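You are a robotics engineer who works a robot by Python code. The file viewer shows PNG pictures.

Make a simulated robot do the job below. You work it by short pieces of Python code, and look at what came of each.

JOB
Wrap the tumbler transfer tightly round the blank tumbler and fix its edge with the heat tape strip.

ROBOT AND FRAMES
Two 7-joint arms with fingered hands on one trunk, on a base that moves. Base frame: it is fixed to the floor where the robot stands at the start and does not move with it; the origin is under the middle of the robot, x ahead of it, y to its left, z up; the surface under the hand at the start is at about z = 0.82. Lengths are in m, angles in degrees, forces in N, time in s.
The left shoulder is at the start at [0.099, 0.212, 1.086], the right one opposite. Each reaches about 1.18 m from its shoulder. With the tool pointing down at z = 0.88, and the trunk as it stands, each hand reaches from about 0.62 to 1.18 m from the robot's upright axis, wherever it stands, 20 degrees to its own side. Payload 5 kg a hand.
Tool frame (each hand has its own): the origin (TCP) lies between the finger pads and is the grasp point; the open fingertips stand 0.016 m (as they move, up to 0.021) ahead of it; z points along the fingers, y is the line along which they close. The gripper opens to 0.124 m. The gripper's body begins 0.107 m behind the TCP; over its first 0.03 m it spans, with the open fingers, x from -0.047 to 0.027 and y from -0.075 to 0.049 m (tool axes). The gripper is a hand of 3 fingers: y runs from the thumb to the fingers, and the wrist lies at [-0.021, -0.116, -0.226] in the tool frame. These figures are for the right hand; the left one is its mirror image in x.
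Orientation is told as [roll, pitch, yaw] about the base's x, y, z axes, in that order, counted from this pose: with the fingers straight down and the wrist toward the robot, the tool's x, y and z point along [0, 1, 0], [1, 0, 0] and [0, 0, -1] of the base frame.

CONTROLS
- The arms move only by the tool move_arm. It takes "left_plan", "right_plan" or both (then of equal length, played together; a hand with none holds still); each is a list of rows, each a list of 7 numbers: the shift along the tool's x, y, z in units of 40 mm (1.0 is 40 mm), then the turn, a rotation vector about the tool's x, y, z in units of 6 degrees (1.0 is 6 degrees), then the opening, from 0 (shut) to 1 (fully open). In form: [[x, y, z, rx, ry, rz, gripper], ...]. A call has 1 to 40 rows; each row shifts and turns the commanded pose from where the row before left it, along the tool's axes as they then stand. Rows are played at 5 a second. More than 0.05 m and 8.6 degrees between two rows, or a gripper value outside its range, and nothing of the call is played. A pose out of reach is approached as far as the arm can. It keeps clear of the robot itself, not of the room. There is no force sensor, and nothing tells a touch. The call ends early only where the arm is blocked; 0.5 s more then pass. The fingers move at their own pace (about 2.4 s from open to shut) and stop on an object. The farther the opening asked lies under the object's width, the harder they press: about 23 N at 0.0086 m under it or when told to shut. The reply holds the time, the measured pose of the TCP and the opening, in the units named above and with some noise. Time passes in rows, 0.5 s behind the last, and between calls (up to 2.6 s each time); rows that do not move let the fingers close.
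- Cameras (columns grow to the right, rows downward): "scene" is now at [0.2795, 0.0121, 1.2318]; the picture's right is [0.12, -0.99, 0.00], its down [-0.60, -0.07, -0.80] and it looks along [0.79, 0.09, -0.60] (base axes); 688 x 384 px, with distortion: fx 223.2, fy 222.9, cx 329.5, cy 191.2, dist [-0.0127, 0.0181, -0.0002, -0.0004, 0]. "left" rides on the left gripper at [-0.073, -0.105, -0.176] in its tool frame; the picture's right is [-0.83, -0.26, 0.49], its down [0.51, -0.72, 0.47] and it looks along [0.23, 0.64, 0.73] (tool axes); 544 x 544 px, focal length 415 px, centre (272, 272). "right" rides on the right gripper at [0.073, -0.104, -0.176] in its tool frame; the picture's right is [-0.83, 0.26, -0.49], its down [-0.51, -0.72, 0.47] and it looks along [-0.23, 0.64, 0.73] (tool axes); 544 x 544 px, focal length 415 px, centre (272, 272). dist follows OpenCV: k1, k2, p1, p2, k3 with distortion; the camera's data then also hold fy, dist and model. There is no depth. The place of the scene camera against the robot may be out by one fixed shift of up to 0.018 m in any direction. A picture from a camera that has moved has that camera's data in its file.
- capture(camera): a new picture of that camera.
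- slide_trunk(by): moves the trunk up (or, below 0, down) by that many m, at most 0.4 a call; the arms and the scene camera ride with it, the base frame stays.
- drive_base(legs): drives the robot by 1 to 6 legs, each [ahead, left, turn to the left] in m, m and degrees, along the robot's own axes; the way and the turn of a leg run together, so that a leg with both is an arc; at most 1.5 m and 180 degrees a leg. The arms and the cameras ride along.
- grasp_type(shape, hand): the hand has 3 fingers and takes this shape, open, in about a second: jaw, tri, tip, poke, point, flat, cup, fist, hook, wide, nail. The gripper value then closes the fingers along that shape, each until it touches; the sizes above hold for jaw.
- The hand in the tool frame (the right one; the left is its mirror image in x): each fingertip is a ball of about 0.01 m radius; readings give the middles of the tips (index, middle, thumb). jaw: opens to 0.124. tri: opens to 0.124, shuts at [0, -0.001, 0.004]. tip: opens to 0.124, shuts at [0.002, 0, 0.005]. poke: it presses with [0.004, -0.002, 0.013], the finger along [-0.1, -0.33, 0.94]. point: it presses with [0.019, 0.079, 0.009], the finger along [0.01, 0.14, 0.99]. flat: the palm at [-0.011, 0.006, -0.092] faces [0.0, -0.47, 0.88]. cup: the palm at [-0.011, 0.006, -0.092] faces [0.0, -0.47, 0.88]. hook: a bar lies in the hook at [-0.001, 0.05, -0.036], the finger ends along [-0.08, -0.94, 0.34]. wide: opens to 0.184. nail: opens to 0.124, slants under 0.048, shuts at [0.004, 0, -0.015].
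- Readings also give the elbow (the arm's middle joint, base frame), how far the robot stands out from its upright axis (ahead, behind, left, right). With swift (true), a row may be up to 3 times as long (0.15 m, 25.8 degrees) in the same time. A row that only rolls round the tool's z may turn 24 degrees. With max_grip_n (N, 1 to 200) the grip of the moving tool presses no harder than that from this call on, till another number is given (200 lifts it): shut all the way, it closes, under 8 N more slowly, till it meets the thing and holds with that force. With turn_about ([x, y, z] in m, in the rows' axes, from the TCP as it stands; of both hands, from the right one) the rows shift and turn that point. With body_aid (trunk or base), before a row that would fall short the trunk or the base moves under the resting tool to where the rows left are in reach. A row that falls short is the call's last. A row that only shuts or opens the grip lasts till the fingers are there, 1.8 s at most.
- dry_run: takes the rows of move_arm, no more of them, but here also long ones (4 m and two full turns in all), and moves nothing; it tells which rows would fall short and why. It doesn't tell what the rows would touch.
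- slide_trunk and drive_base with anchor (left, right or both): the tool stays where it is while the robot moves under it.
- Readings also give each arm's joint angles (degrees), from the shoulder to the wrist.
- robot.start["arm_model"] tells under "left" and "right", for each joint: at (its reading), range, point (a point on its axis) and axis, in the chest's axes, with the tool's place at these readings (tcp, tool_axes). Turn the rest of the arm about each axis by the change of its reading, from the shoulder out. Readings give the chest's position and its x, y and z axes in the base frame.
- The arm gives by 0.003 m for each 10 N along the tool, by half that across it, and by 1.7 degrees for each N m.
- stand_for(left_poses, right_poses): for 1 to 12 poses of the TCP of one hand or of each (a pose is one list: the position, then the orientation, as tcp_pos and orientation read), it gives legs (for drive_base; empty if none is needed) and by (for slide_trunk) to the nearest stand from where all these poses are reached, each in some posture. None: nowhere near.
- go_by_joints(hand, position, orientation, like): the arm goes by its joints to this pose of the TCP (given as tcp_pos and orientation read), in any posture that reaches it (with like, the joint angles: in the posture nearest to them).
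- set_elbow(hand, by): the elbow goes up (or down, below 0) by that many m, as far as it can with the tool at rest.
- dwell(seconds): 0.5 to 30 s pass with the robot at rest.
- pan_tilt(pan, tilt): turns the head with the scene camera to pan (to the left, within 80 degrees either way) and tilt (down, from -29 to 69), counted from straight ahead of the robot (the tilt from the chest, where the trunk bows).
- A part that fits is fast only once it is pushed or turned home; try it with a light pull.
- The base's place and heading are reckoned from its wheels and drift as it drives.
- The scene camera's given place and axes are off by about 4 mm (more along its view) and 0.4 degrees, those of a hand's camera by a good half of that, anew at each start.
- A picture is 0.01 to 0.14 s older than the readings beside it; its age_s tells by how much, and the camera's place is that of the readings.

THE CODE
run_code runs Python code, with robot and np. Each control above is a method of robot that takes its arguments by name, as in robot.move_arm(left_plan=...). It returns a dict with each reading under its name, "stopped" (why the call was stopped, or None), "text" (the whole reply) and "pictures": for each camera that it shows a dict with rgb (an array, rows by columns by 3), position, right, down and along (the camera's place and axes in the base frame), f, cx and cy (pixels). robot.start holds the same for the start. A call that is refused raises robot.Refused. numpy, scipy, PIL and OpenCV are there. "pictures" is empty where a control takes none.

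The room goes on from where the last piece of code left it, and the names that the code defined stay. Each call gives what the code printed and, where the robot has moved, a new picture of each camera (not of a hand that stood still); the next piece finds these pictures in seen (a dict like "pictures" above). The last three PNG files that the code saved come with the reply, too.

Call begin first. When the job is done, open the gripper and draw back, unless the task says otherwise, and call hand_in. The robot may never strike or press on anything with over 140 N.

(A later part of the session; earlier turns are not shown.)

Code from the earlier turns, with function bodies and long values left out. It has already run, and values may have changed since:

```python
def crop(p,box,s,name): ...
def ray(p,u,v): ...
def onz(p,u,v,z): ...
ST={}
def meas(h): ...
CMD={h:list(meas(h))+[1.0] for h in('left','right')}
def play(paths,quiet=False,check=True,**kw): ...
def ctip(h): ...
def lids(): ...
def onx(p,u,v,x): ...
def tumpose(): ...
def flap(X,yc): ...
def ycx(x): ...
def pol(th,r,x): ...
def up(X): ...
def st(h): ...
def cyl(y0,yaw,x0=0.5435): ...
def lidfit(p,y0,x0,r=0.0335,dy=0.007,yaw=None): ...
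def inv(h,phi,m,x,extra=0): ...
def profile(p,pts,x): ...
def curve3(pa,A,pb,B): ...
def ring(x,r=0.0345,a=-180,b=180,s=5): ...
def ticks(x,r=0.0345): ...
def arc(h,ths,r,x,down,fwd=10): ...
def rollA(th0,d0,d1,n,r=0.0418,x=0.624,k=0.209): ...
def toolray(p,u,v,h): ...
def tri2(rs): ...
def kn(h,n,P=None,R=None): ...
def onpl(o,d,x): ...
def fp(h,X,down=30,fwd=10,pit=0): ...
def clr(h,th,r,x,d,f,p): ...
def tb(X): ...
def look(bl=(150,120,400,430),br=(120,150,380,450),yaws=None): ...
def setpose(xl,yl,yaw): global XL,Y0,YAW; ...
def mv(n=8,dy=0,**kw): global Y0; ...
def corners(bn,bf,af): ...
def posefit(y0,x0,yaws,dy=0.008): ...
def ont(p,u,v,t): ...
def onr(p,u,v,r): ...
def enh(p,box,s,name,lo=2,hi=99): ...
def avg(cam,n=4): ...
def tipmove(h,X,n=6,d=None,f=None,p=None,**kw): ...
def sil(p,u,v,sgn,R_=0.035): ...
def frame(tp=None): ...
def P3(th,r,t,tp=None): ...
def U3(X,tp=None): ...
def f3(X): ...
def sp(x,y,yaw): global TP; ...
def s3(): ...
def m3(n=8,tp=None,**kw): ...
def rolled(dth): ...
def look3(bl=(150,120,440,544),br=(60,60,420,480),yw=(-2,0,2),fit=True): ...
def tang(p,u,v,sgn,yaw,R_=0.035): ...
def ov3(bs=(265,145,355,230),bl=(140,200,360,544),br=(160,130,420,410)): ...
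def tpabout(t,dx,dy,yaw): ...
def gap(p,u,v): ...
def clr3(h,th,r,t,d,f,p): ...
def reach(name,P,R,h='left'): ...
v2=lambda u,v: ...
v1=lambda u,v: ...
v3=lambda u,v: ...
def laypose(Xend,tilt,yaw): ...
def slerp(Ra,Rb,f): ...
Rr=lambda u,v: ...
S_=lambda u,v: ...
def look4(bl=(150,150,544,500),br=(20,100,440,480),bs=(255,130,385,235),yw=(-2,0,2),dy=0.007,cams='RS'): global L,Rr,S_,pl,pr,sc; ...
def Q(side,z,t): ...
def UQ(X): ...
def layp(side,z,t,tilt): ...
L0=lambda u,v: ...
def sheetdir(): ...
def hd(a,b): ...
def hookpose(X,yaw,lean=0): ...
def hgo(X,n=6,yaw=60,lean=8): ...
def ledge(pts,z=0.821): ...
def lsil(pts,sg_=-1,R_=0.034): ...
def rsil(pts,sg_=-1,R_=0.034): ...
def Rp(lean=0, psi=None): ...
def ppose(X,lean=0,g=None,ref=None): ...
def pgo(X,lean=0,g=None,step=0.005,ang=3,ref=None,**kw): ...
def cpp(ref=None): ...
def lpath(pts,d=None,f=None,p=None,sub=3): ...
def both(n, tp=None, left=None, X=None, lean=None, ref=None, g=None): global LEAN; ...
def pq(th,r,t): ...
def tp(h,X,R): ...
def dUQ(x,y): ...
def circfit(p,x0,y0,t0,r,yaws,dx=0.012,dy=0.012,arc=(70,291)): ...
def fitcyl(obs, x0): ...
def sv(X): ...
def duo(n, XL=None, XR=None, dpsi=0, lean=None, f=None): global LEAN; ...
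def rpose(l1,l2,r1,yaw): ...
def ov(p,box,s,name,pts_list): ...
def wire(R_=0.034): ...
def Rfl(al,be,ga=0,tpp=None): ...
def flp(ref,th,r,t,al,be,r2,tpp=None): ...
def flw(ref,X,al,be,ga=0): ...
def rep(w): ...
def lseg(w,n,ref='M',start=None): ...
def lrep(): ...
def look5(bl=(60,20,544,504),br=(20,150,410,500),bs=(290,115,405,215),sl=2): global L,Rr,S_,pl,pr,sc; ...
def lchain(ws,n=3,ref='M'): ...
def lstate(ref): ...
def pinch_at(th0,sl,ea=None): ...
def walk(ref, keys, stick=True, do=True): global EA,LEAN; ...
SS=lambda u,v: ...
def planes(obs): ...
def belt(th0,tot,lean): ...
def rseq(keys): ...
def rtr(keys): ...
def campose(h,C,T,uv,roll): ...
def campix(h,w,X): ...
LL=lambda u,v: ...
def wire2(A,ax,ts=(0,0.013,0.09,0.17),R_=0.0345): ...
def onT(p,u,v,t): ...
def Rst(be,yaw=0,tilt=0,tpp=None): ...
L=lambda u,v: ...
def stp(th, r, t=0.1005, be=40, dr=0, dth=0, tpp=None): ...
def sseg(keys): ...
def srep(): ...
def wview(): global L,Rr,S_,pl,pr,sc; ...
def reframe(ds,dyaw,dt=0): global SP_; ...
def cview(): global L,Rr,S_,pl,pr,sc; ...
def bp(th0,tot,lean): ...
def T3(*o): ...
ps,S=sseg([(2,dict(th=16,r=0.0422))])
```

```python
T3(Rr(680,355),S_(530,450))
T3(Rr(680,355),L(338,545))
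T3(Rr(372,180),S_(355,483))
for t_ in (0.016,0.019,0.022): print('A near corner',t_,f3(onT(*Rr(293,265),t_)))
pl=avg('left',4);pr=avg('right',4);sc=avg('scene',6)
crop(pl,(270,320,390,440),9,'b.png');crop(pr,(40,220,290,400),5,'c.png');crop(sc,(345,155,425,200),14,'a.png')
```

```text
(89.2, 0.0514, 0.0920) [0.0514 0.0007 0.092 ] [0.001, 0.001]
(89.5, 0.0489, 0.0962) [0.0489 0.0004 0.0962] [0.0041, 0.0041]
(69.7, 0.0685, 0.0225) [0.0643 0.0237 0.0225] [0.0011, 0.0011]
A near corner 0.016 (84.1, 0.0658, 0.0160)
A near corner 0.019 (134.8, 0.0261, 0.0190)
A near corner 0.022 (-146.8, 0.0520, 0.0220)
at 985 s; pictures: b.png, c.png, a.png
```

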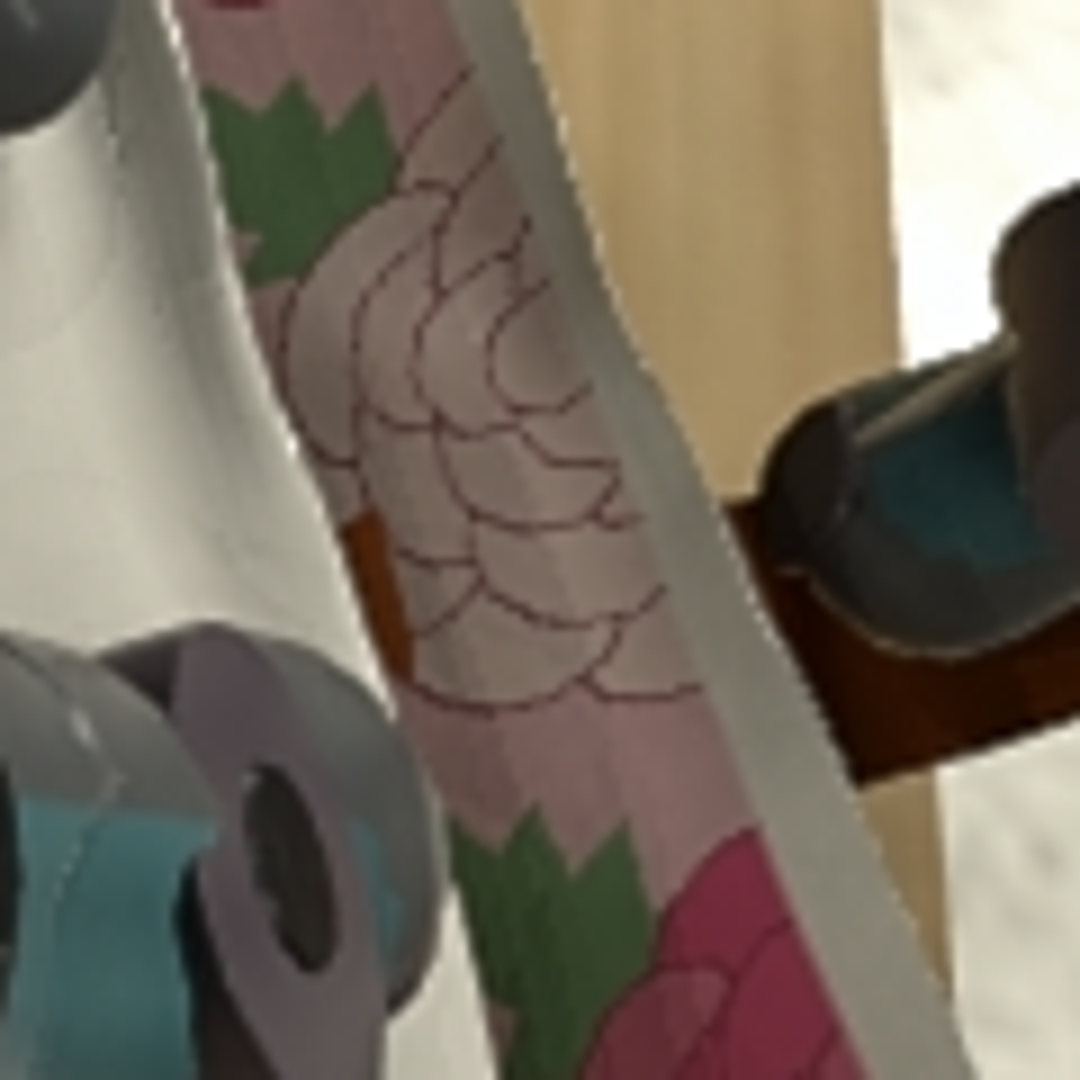

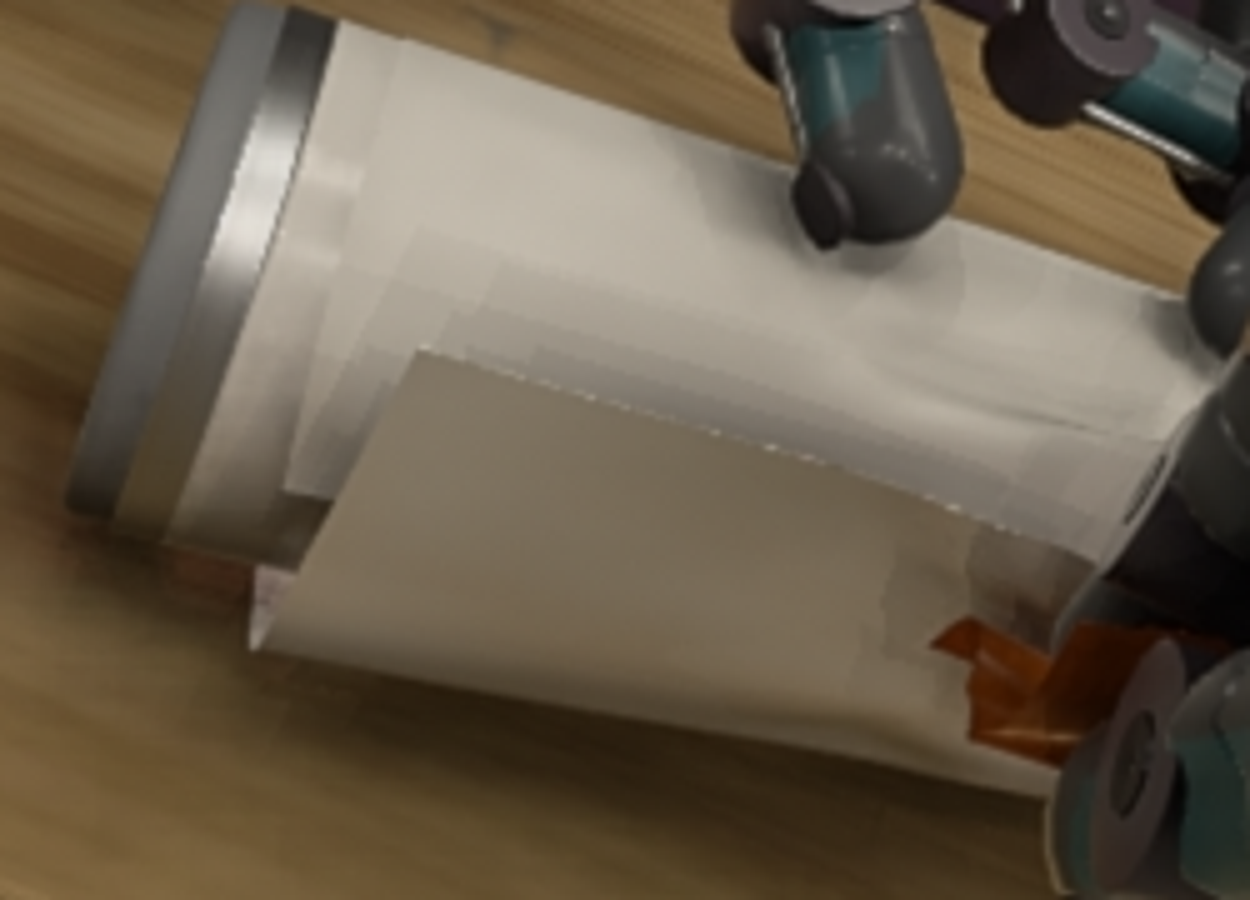

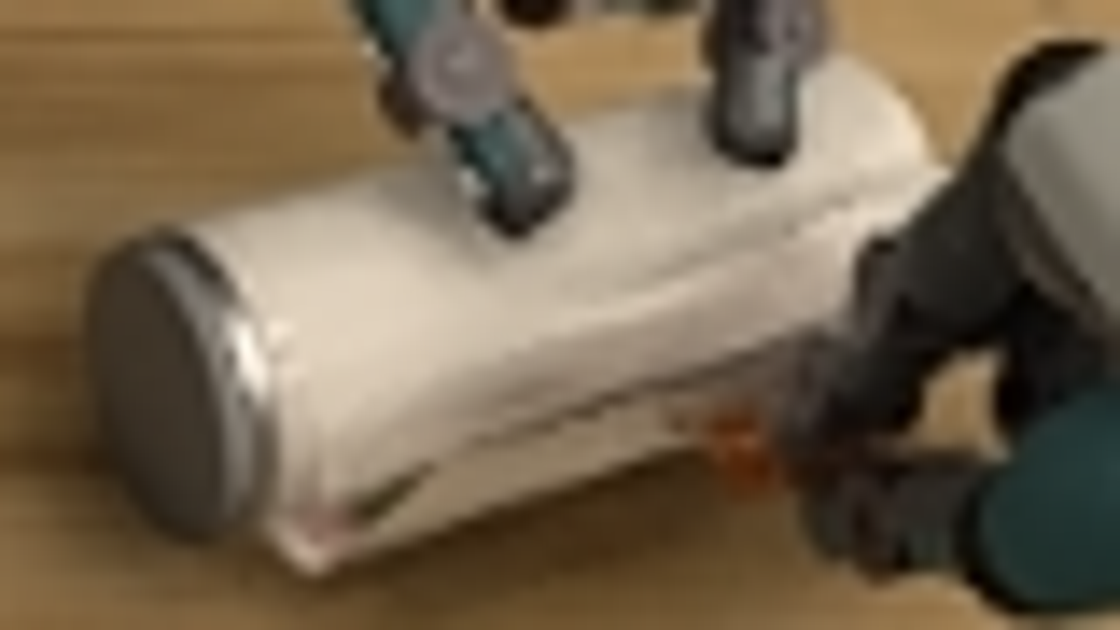

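```python
play({'right':rseq([(5,0.097,0.015,0.101,-38)])},quiet=True);srep()
pl=avg('left',3);pr=avg('right',3);sc=avg('scene',4)
crop(pl,(250,260,450,544),4,'b.png');crop(pr,(40,220,290,400),5,'c.png');crop(sc,(345,155,425,200),14,'a.png')
L=lambda u,v:(pl,250+u/4,260+v/4);Rr=lambda u,v:(pr,40+u/5,220+v/5);S_=lambda u,v:(sc,345+u/14,155+v/14)
```

```text
thumb cmd (14.3, 0.0430, 0.0692) meas (15.5, 0.0448, 0.0716) flex [-1.5  3.7  1.8]
index cmd (15.5, 0.0423, 0.1345) meas (15.2, 0.0440, 0.1276) flex [-1.4 -5.6  0.5]
right ['(78.3, 0.0949, 0.1003)', '(85.3, 0.1068, 0.1028)'] pinch [0.097 0.015 0.101]
at 986 s; pictures: scene, right, b.png, c.png, a.png
```

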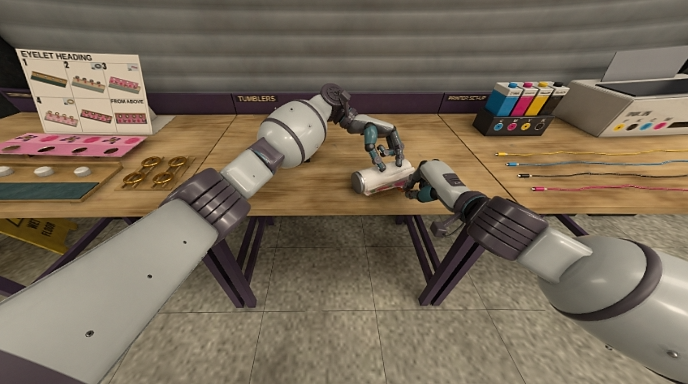

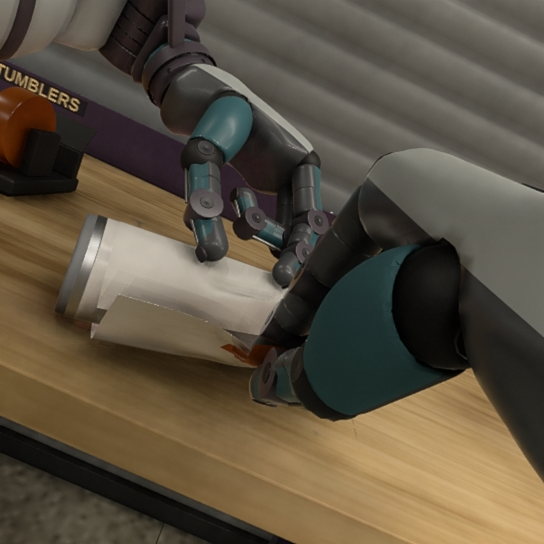

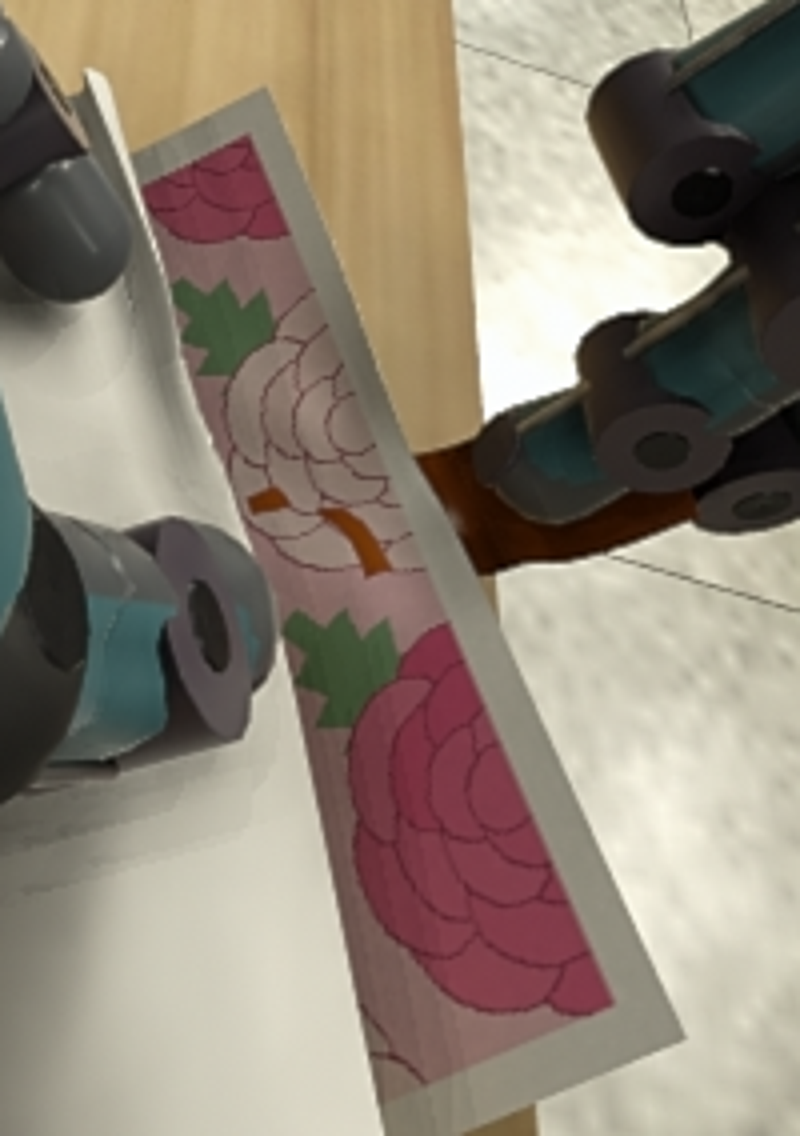

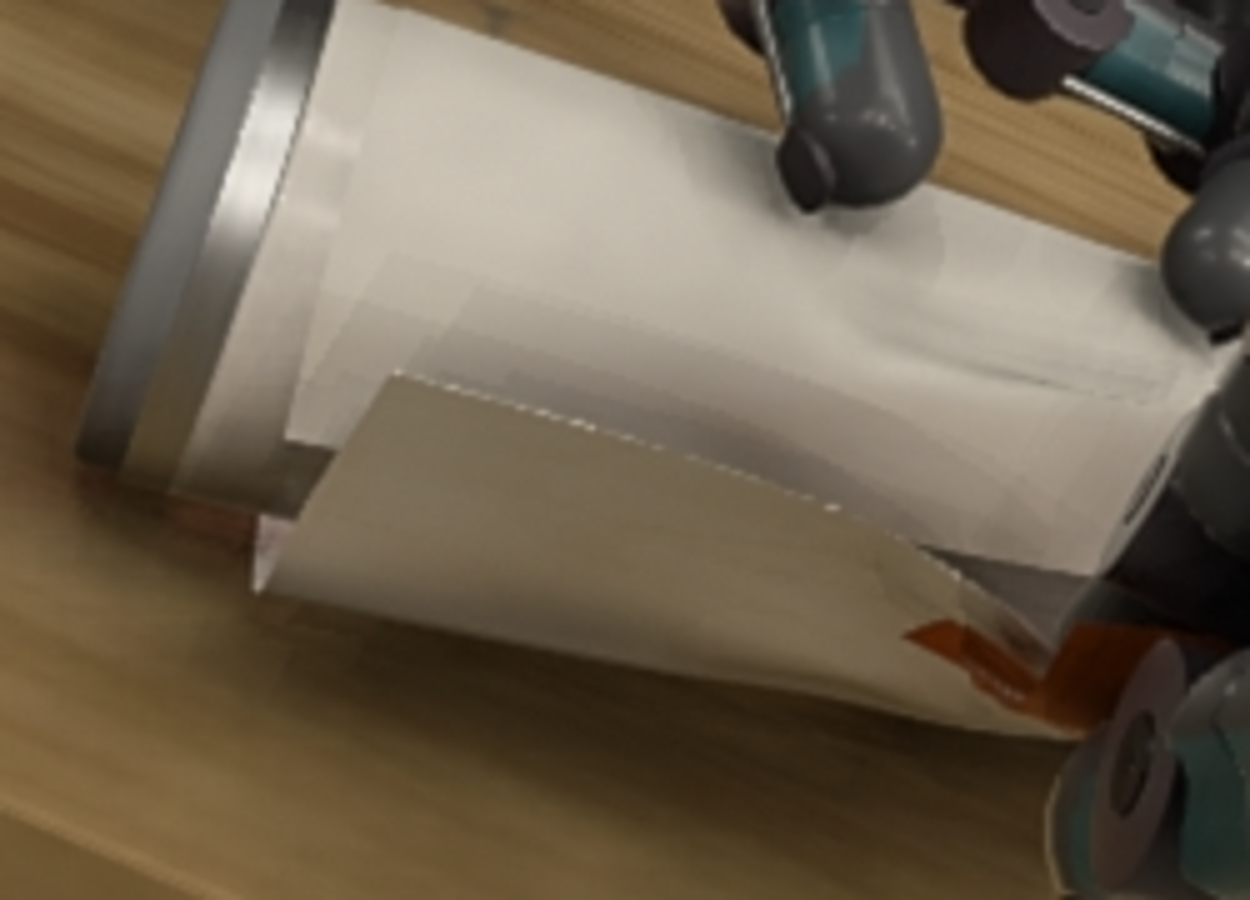

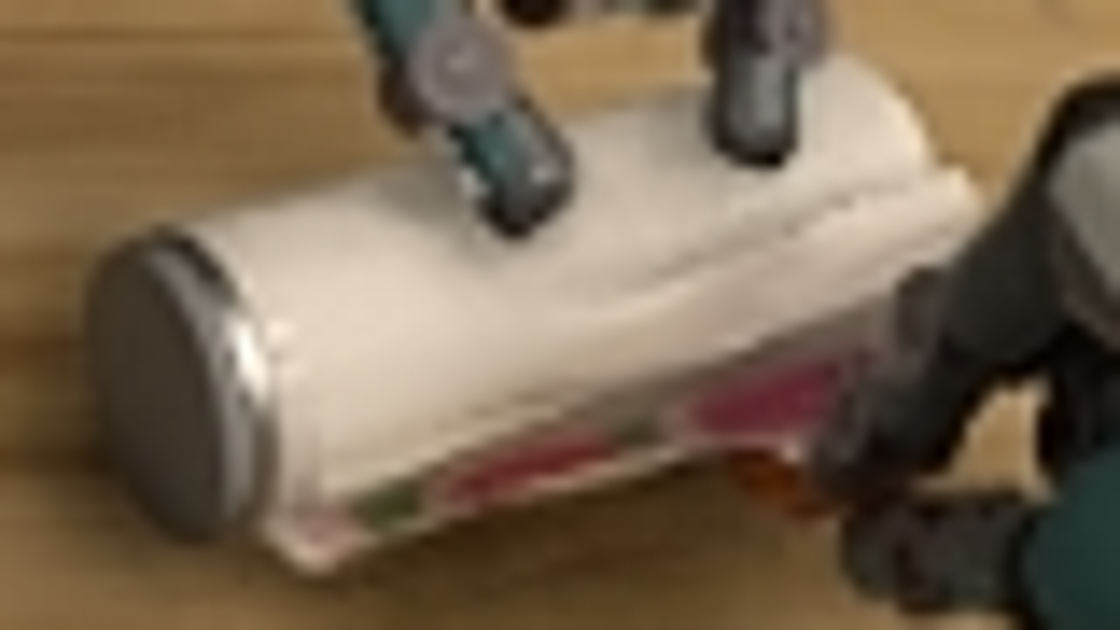

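```python
def onR(p,u,v,r):
    c,a,s=frame();o,d=ray(p,u,v);o2=(o-c)-a*((o-c)@a);d2=d-a*(d@a);A=d2@d2;B=2*o2@d2;C=o2@o2-r*r;D=B*B-4*A*C
    return o+d*((-B-np.sqrt(max(D,0)))/(2*A))
for r_ in (0.036,0.039,0.042): print(r_,'A corner',f3(onR(*Rr(285,440),r_)),'A edge',f3(onR(*Rr(920,546),r_)),f3(onR(*Rr(1095,576),r_)),'ridge',f3(onR(*Rr(1050,400),r_)),'scene A far',f3(onR(*S_(880,285),r_)),f3(onR(*S_(640,372),r_)))
Xc=T3(Rr(397,372),L(684,1038));Xk=T3(Rr(257,592),S_(312,572));print(np.linalg.norm(Xc-Xk))
T3(Rr(905,636),S_(735,462))
print(f3(onz(*Rr(260,518),0.8205)) if True else '')
```

```text
0.036 A corner (106.9, 0.0360, 0.0168) A edge (93.3, 0.0360, 0.0950) (89.6, 0.0360, 0.1200) ridge (55.5, 0.0360, 0.1058) scene A far (79.0, 0.0360, 0.1565) (86.9, 0.0360, 0.0951)
0.039 A corner (102.8, 0.0390, 0.0166) A edge (90.9, 0.0390, 0.0939) (87.6, 0.0390, 0.1186) ridge (56.6, 0.0390, 0.1046) scene A far (76.0, 0.0390, 0.1538) (82.9, 0.0390, 0.0926)
0.042 A corner (99.5, 0.0420, 0.0164) A edge (88.9, 0.0420, 0.0927) (85.9, 0.0420, 0.1171) ridge (57.6, 0.0420, 0.1034) scene A far (73.4, 0.0420, 0.1513) (79.6, 0.0420, 0.0902)
(75.0, 0.0776, 0.0217) [0.0749 0.0201 0.0217] [0.0005, 0.0005]
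(130.6, 0.0467, 0.0196) [ 0.0354 -0.0304  0.0196] [0.0001, 0.0001]
0.0641224932651501
(82.8, 0.0785, 0.0845) [0.0778 0.0099 0.0845] [0.0041, 0.0041]
(162.6, 0.0359, 0.0184)
at 986 s; pictures: none, as the robot has not moved
```

```python
for a_ in (150,140,130,120): print(a_,[np.round(bp(a_,t_,-30),4) for t_ in (0.108,0.112,0.116,0.12)])
play({'right':rseq([(3,*bp(145,0.110,-35),0.1005,-35),(3,*bp(133,0.112,-30),0.100,-30),(4,*bp(122,0.115,-26),0.100,-26)])},quiet=True);LEAN=-26;srep();cview()
```

```text
150 [array([0.092 , 0.0119]), array([0.0954, 0.0139]), array([0.0989, 0.0159]), array([0.1023, 0.0179])]
140 [array([0.0845, 0.0252]), array([0.0876, 0.0278]), array([0.0906, 0.0303]), array([0.0937, 0.0329])]
130 [array([0.0756, 0.0363]), array([0.0782, 0.0393]), array([0.0808, 0.0424]), array([0.0833, 0.0454])]
120 [array([0.0658, 0.045 ]), array([0.0678, 0.0485]), array([0.0698, 0.0519]), array([0.0718, 0.0554])]
thumb cmd (14.3, 0.0430, 0.0692) meas (15.1, 0.0448, 0.0715) flex [-1.5  3.7  1.8]
index cmd (15.5, 0.0423, 0.1345) meas (14.8, 0.0440, 0.1275) flex [-1.4 -5.6  0.5]
right ['(51.9, 0.0854, 0.0994)', '(60.7, 0.0938, 0.1023)'] pinch [0.0712 0.0488 0.1   ]
at 989 s; pictures: scene, right, a.png, b.png, c.png
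```

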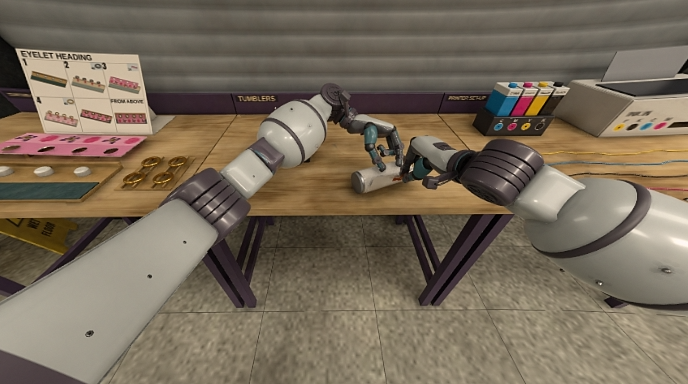

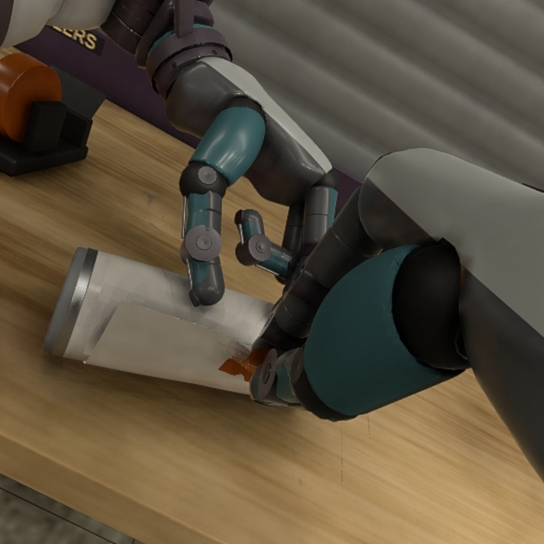

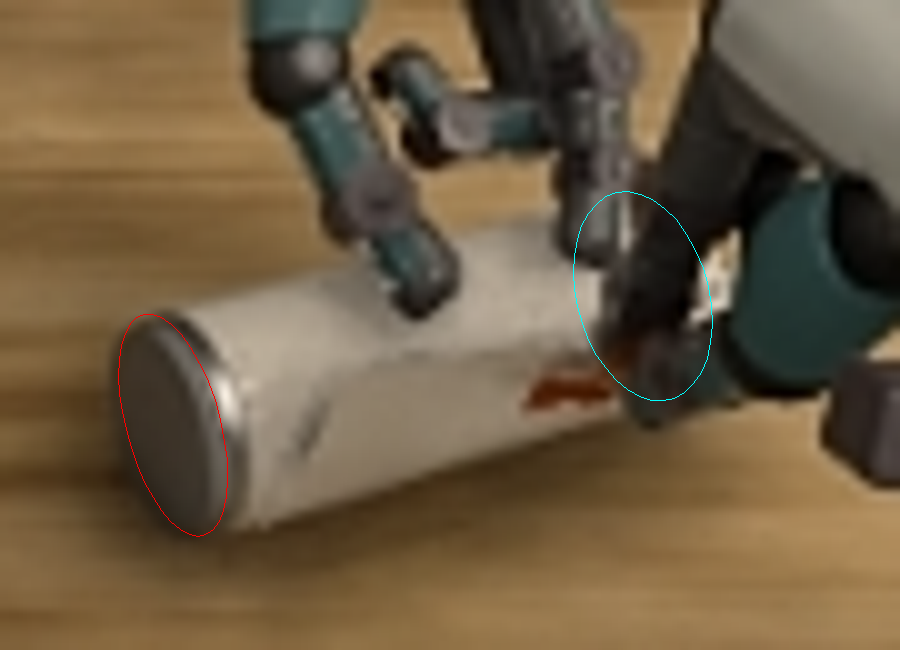

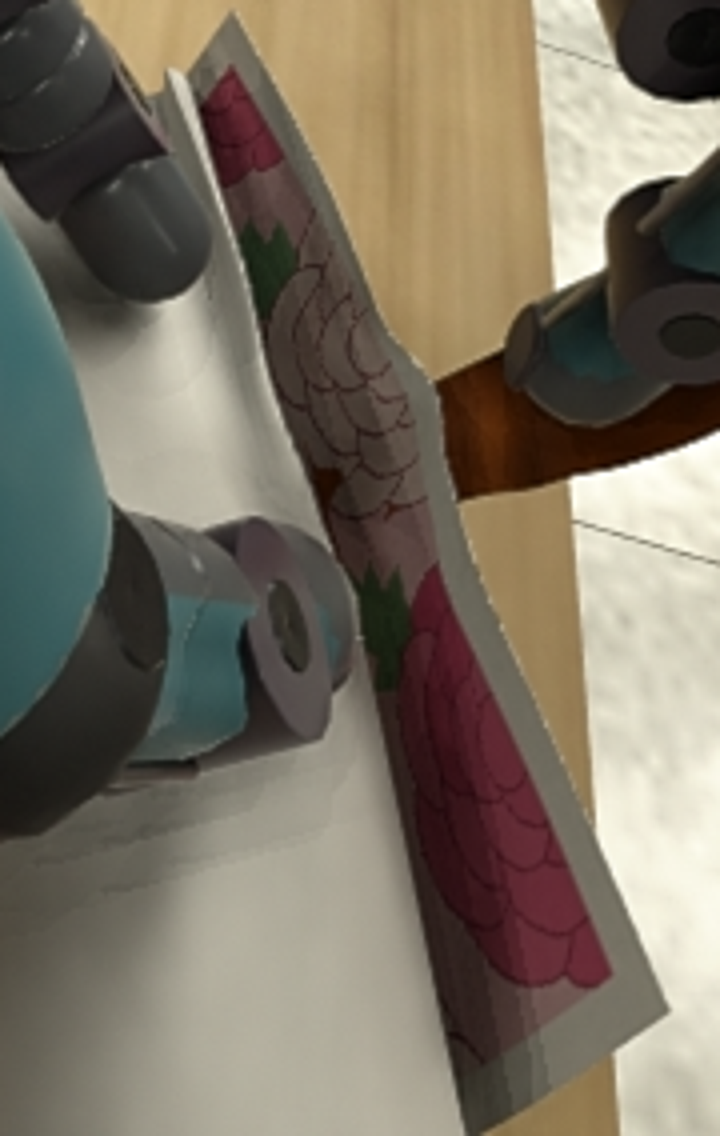

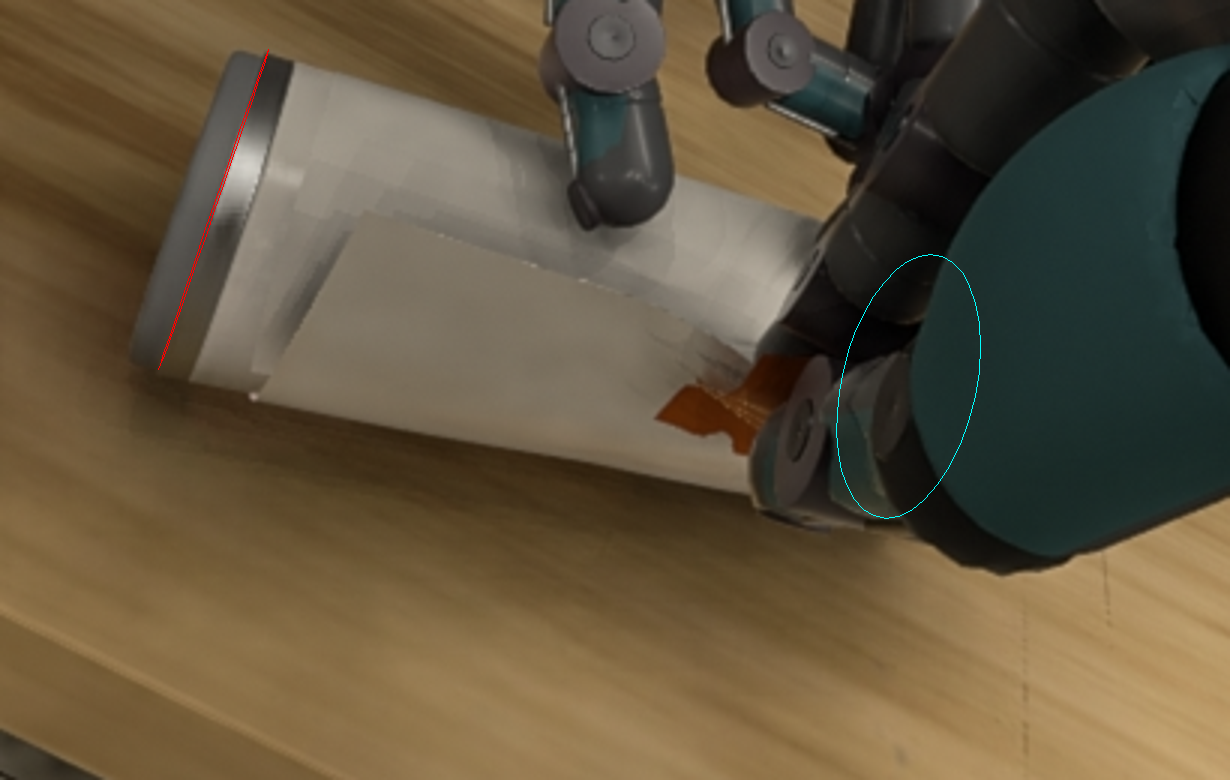

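```python
X=T3(Rr(655,418),S_(522,410));T3(Rr(367,212),L(668,1012));T3(Rr(367,212),S_(335,385))
print('tape at B edge',f3(onT(*L(457,498),0.089)),f3(onT(*L(437,382),0.112)))
pr=avg('right',4);crop(pr,(200,325,300,405),11,'c.png');print(np.array(ST['right_fingertips']),ST['right_finger_gap'],(np.array([sv(meas('right')[0])-sv(CMD['right'][0])])*1000).round(1))
```

```text
(74.0, 0.0488, 0.0902) [0.0469 0.0134 0.0902] [0.0004, 0.0004]
(47.0, 0.0630, 0.0234) [0.046  0.043  0.0234] [0.0007, 0.0007]
(46.8, 0.0614, 0.0242) [0.0448 0.042  0.0242] [0.0001, 0.0001]
tape at B edge (53.9, 0.0614, 0.0890) (63.8, 0.0659, 0.1120)
[[ 0.0041  0.0035  0.005 ]
 [-0.0124 -0.0034 -0.0696]
 [-0.0029 -0.0113  0.0047]] 0.0 [[1.3 0.9 0.4]]
at 989 s; pictures: c.png
```

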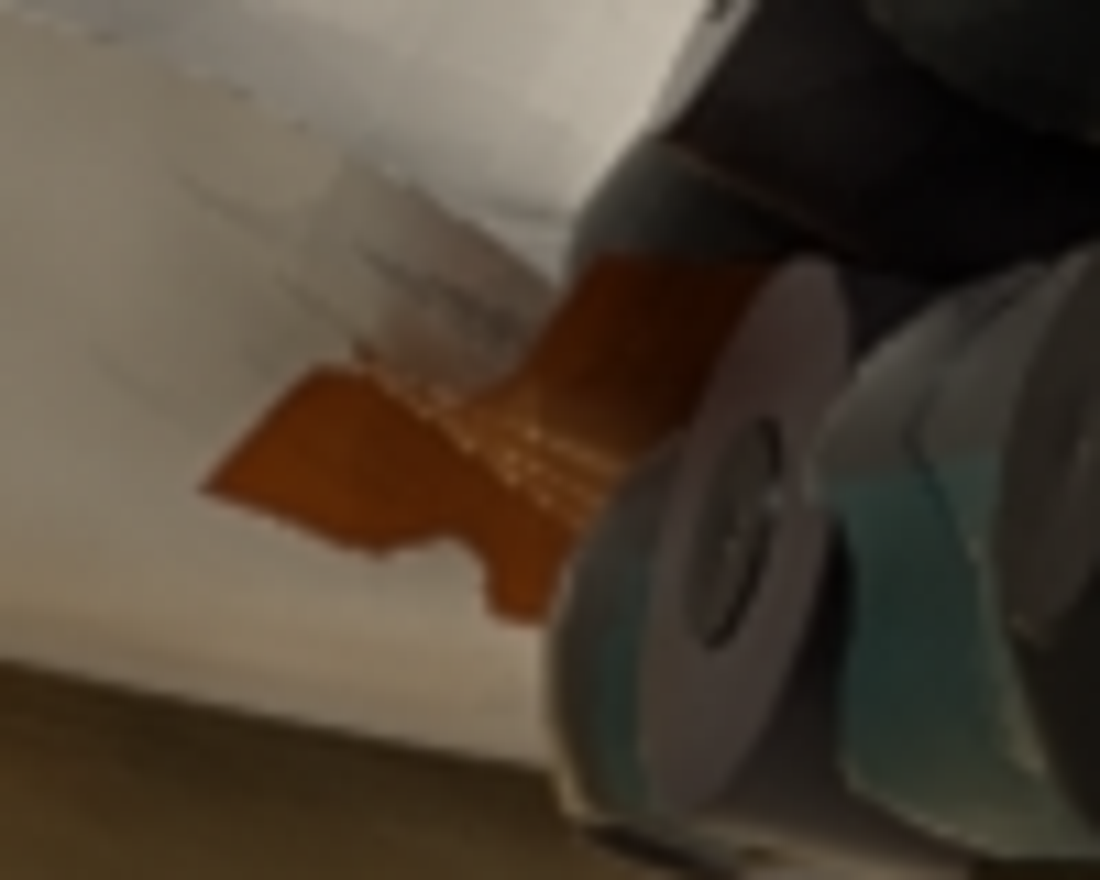

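```python
play({'right':rseq([(3,*bp(112,0.1147,-25),0.100,-25),(3,*bp(102,0.1143,-24),0.100,-24),(3,*bp(93,0.1138,-23),0.100,-23)])},quiet=True);LEAN=-23;srep();cview()
```

```text
thumb cmd (14.3, 0.0430, 0.0692) meas (15.0, 0.0447, 0.0715) flex [-1.5  3.7  1.8]
index cmd (15.5, 0.0423, 0.1345) meas (14.7, 0.0439, 0.1275) flex [-1.4 -5.6  0.5]
right ['(26.9, 0.0705, 0.0987)', '(40.1, 0.0723, 0.1028)'] pinch [0.0382 0.0594 0.1   ]
at 991 s; pictures: scene, right, a.png, b.png, c.png
```

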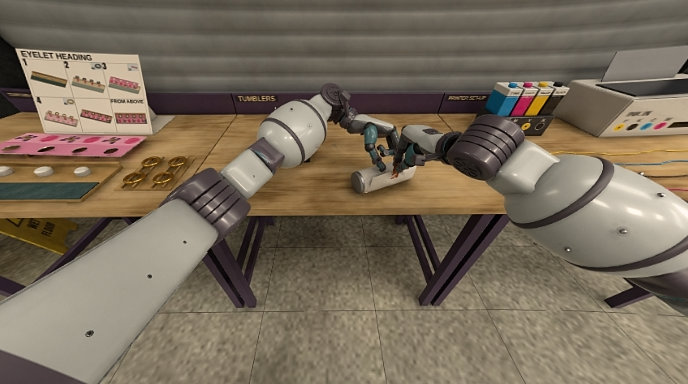

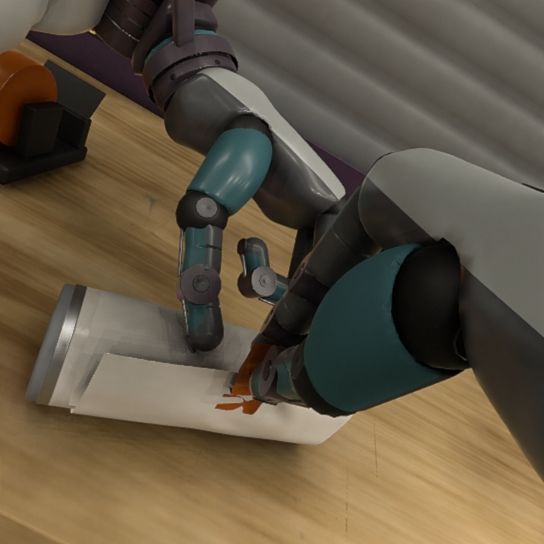

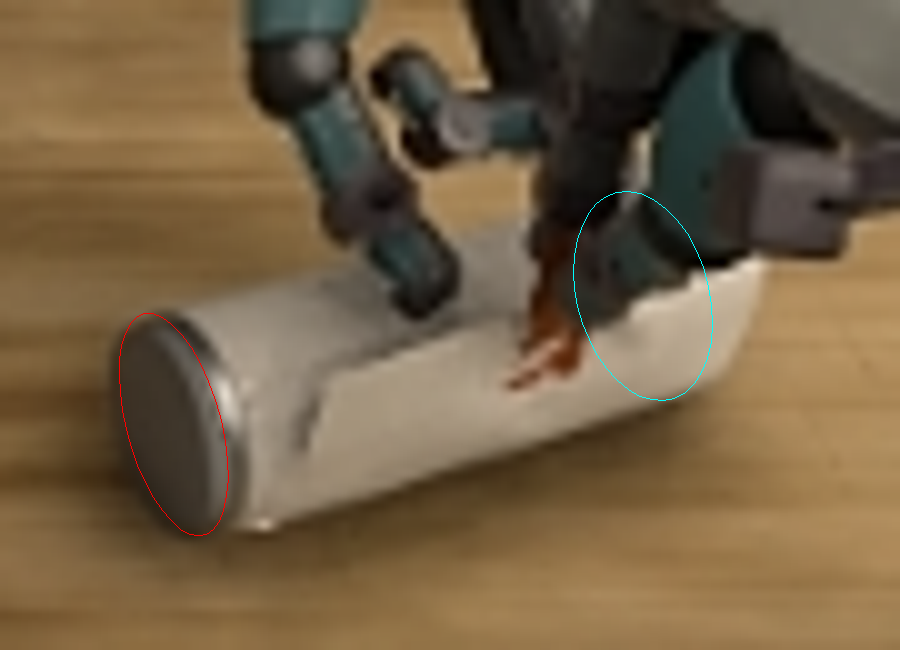

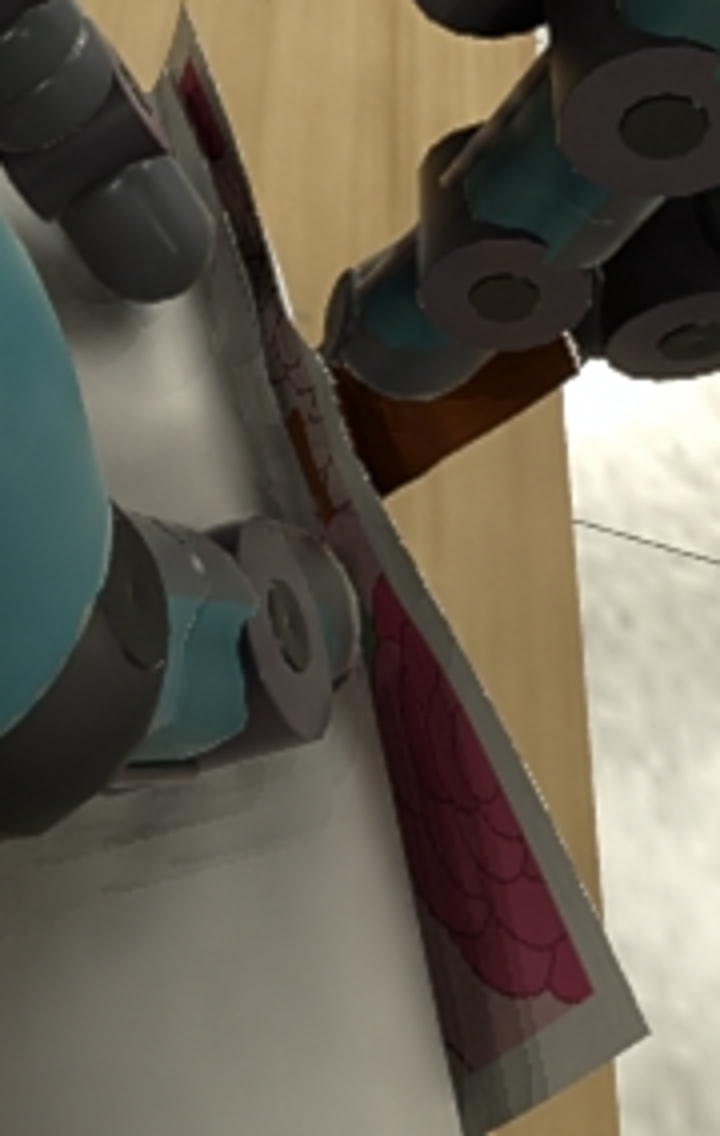

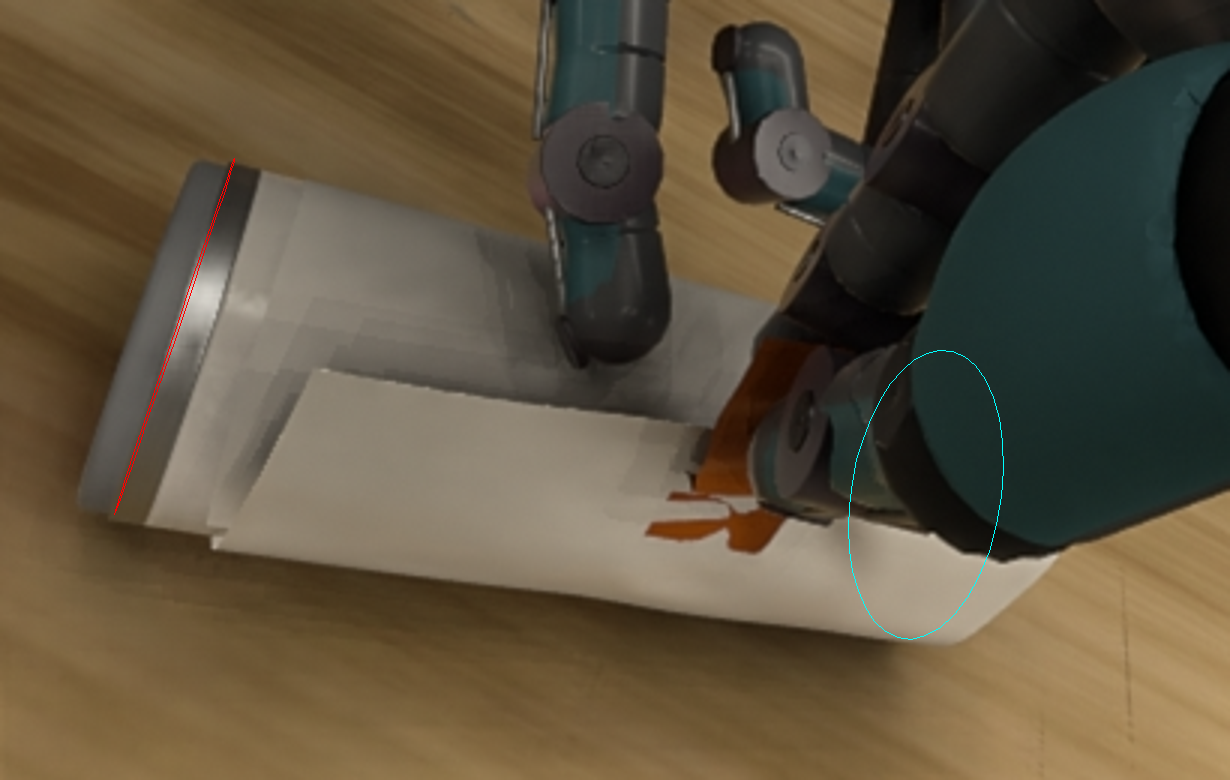

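```python
play({'right':rseq([(3,*bp(85,0.1145,-22),0.100,-22),(3,*bp(77,0.1145,-21),0.100,-21),(3,*bp(70,0.1145,-20),0.100,-20)])},quiet=True);LEAN=-20;srep();cview()
```

```text
thumb cmd (14.3, 0.0430, 0.0692) meas (16.3, 0.0450, 0.0722) flex [-1.5  3.7  1.8]
index cmd (15.5, 0.0423, 0.1345) meas (16.0, 0.0441, 0.1282) flex [-1.4 -5.6  0.5]
right ['(11.9, 0.0614, 0.0989)', '(27.2, 0.0609, 0.1023)'] pinch [0.018  0.0574 0.1   ]
at 993 s; pictures: scene, right, a.png, b.png, c.png
```

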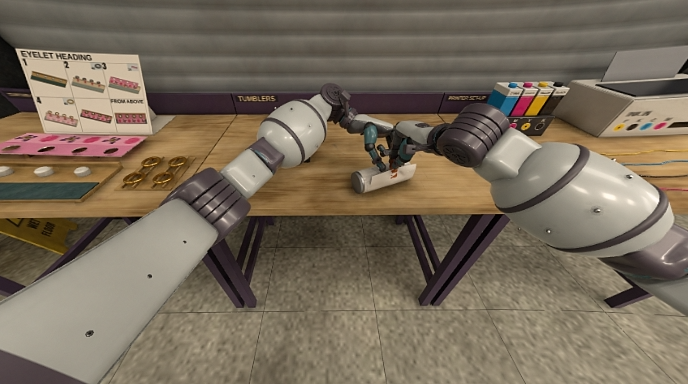

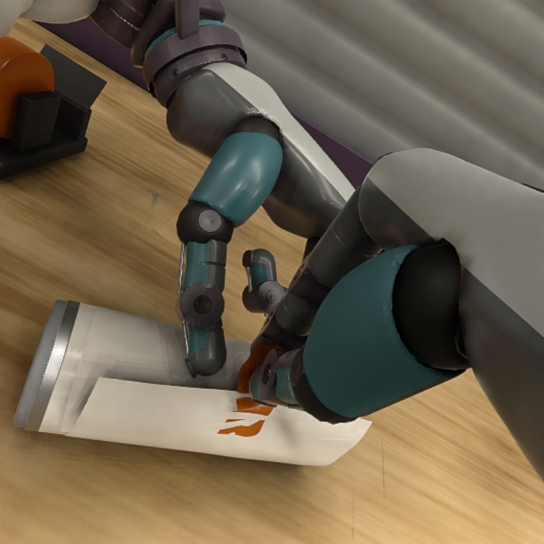

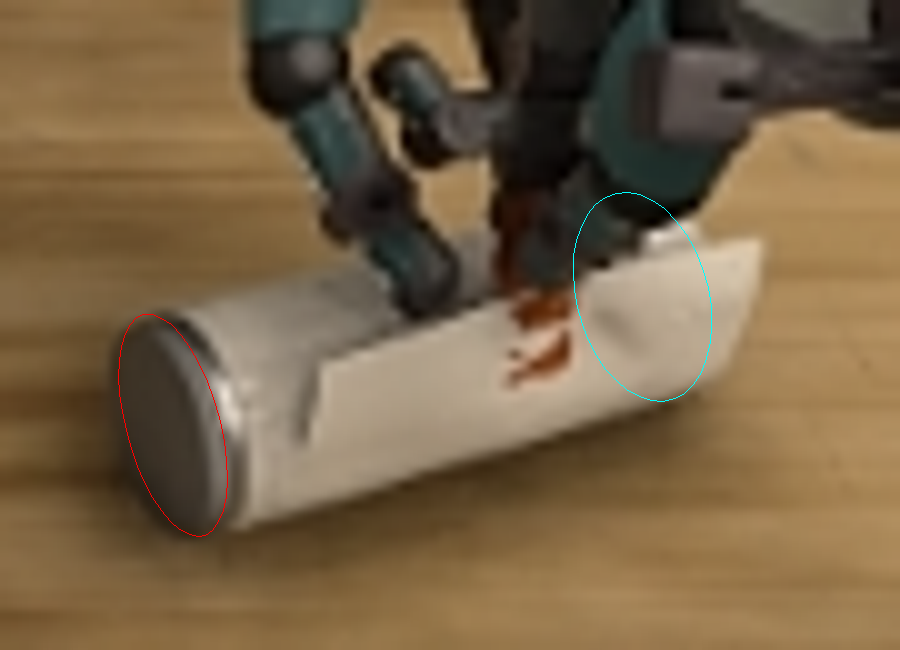

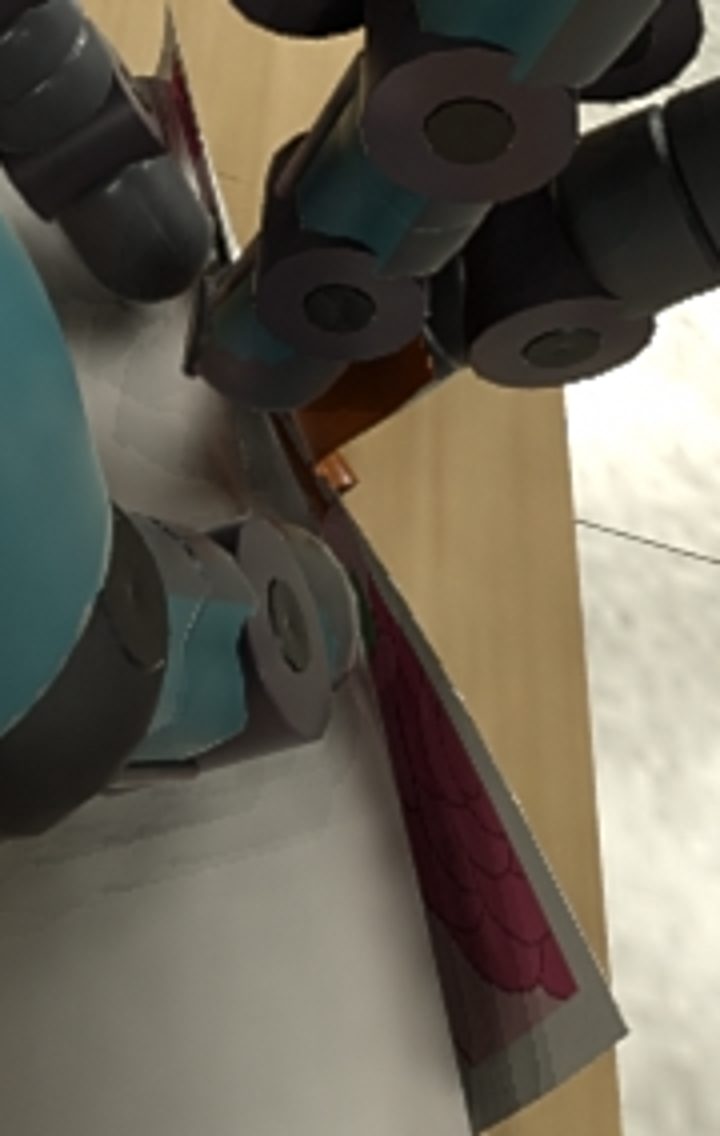

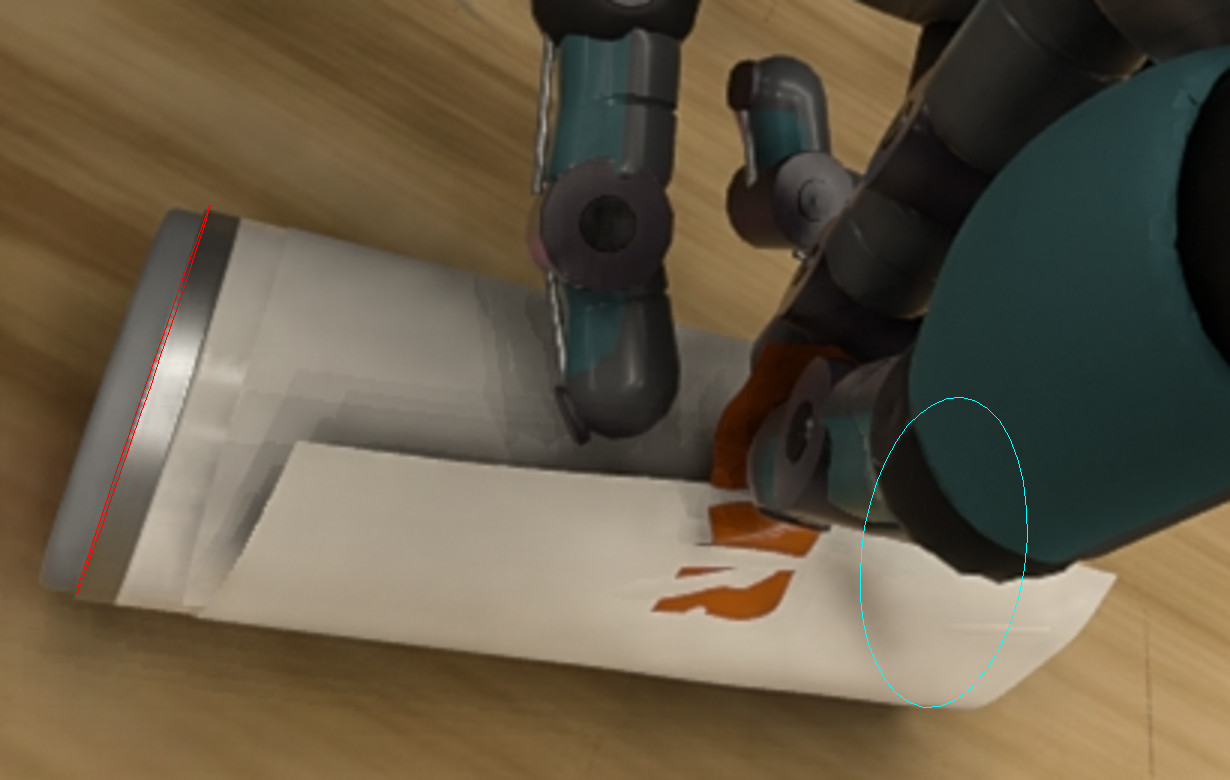

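```python
T3(Rr(298,441),L(627,1030));T3(Rr(712,485),L(322,478));T3(Rr(1114,574),S_(762,240));T3(Rr(1114,574),L(168,2));T3(Rr(653,610),S_(505,385))
pl=avg('left',4);pr=avg('right',4)
crop(pl,(265,310,365,410),11,'b.png');crop(pr,(180,335,300,445),10,'c.png');print(np.array(ST['right_fingertips']))
```

```text
(40.8, 0.0580, 0.0230) [0.0379 0.0439 0.023 ] [0.0003, 0.0003]
(34.4, 0.0470, 0.0929) [0.0266 0.0388 0.0929] [0.0008, 0.0008]
(36.2, 0.0421, 0.1872) [0.0249 0.034  0.1872] [0.0003, 0.0003]
(36.1, 0.0474, 0.1834) [0.0279 0.0383 0.1834] [0.0009, 0.0009]
(66.0, 0.0418, 0.0898) [0.0382 0.017  0.0898] [0.0002, 0.0002]
[[ 0.0047  0.0037  0.0051]
 [-0.0124 -0.0034 -0.0696]
 [-0.0028 -0.0111  0.0055]]
at 993 s; pictures: b.png, c.png
```

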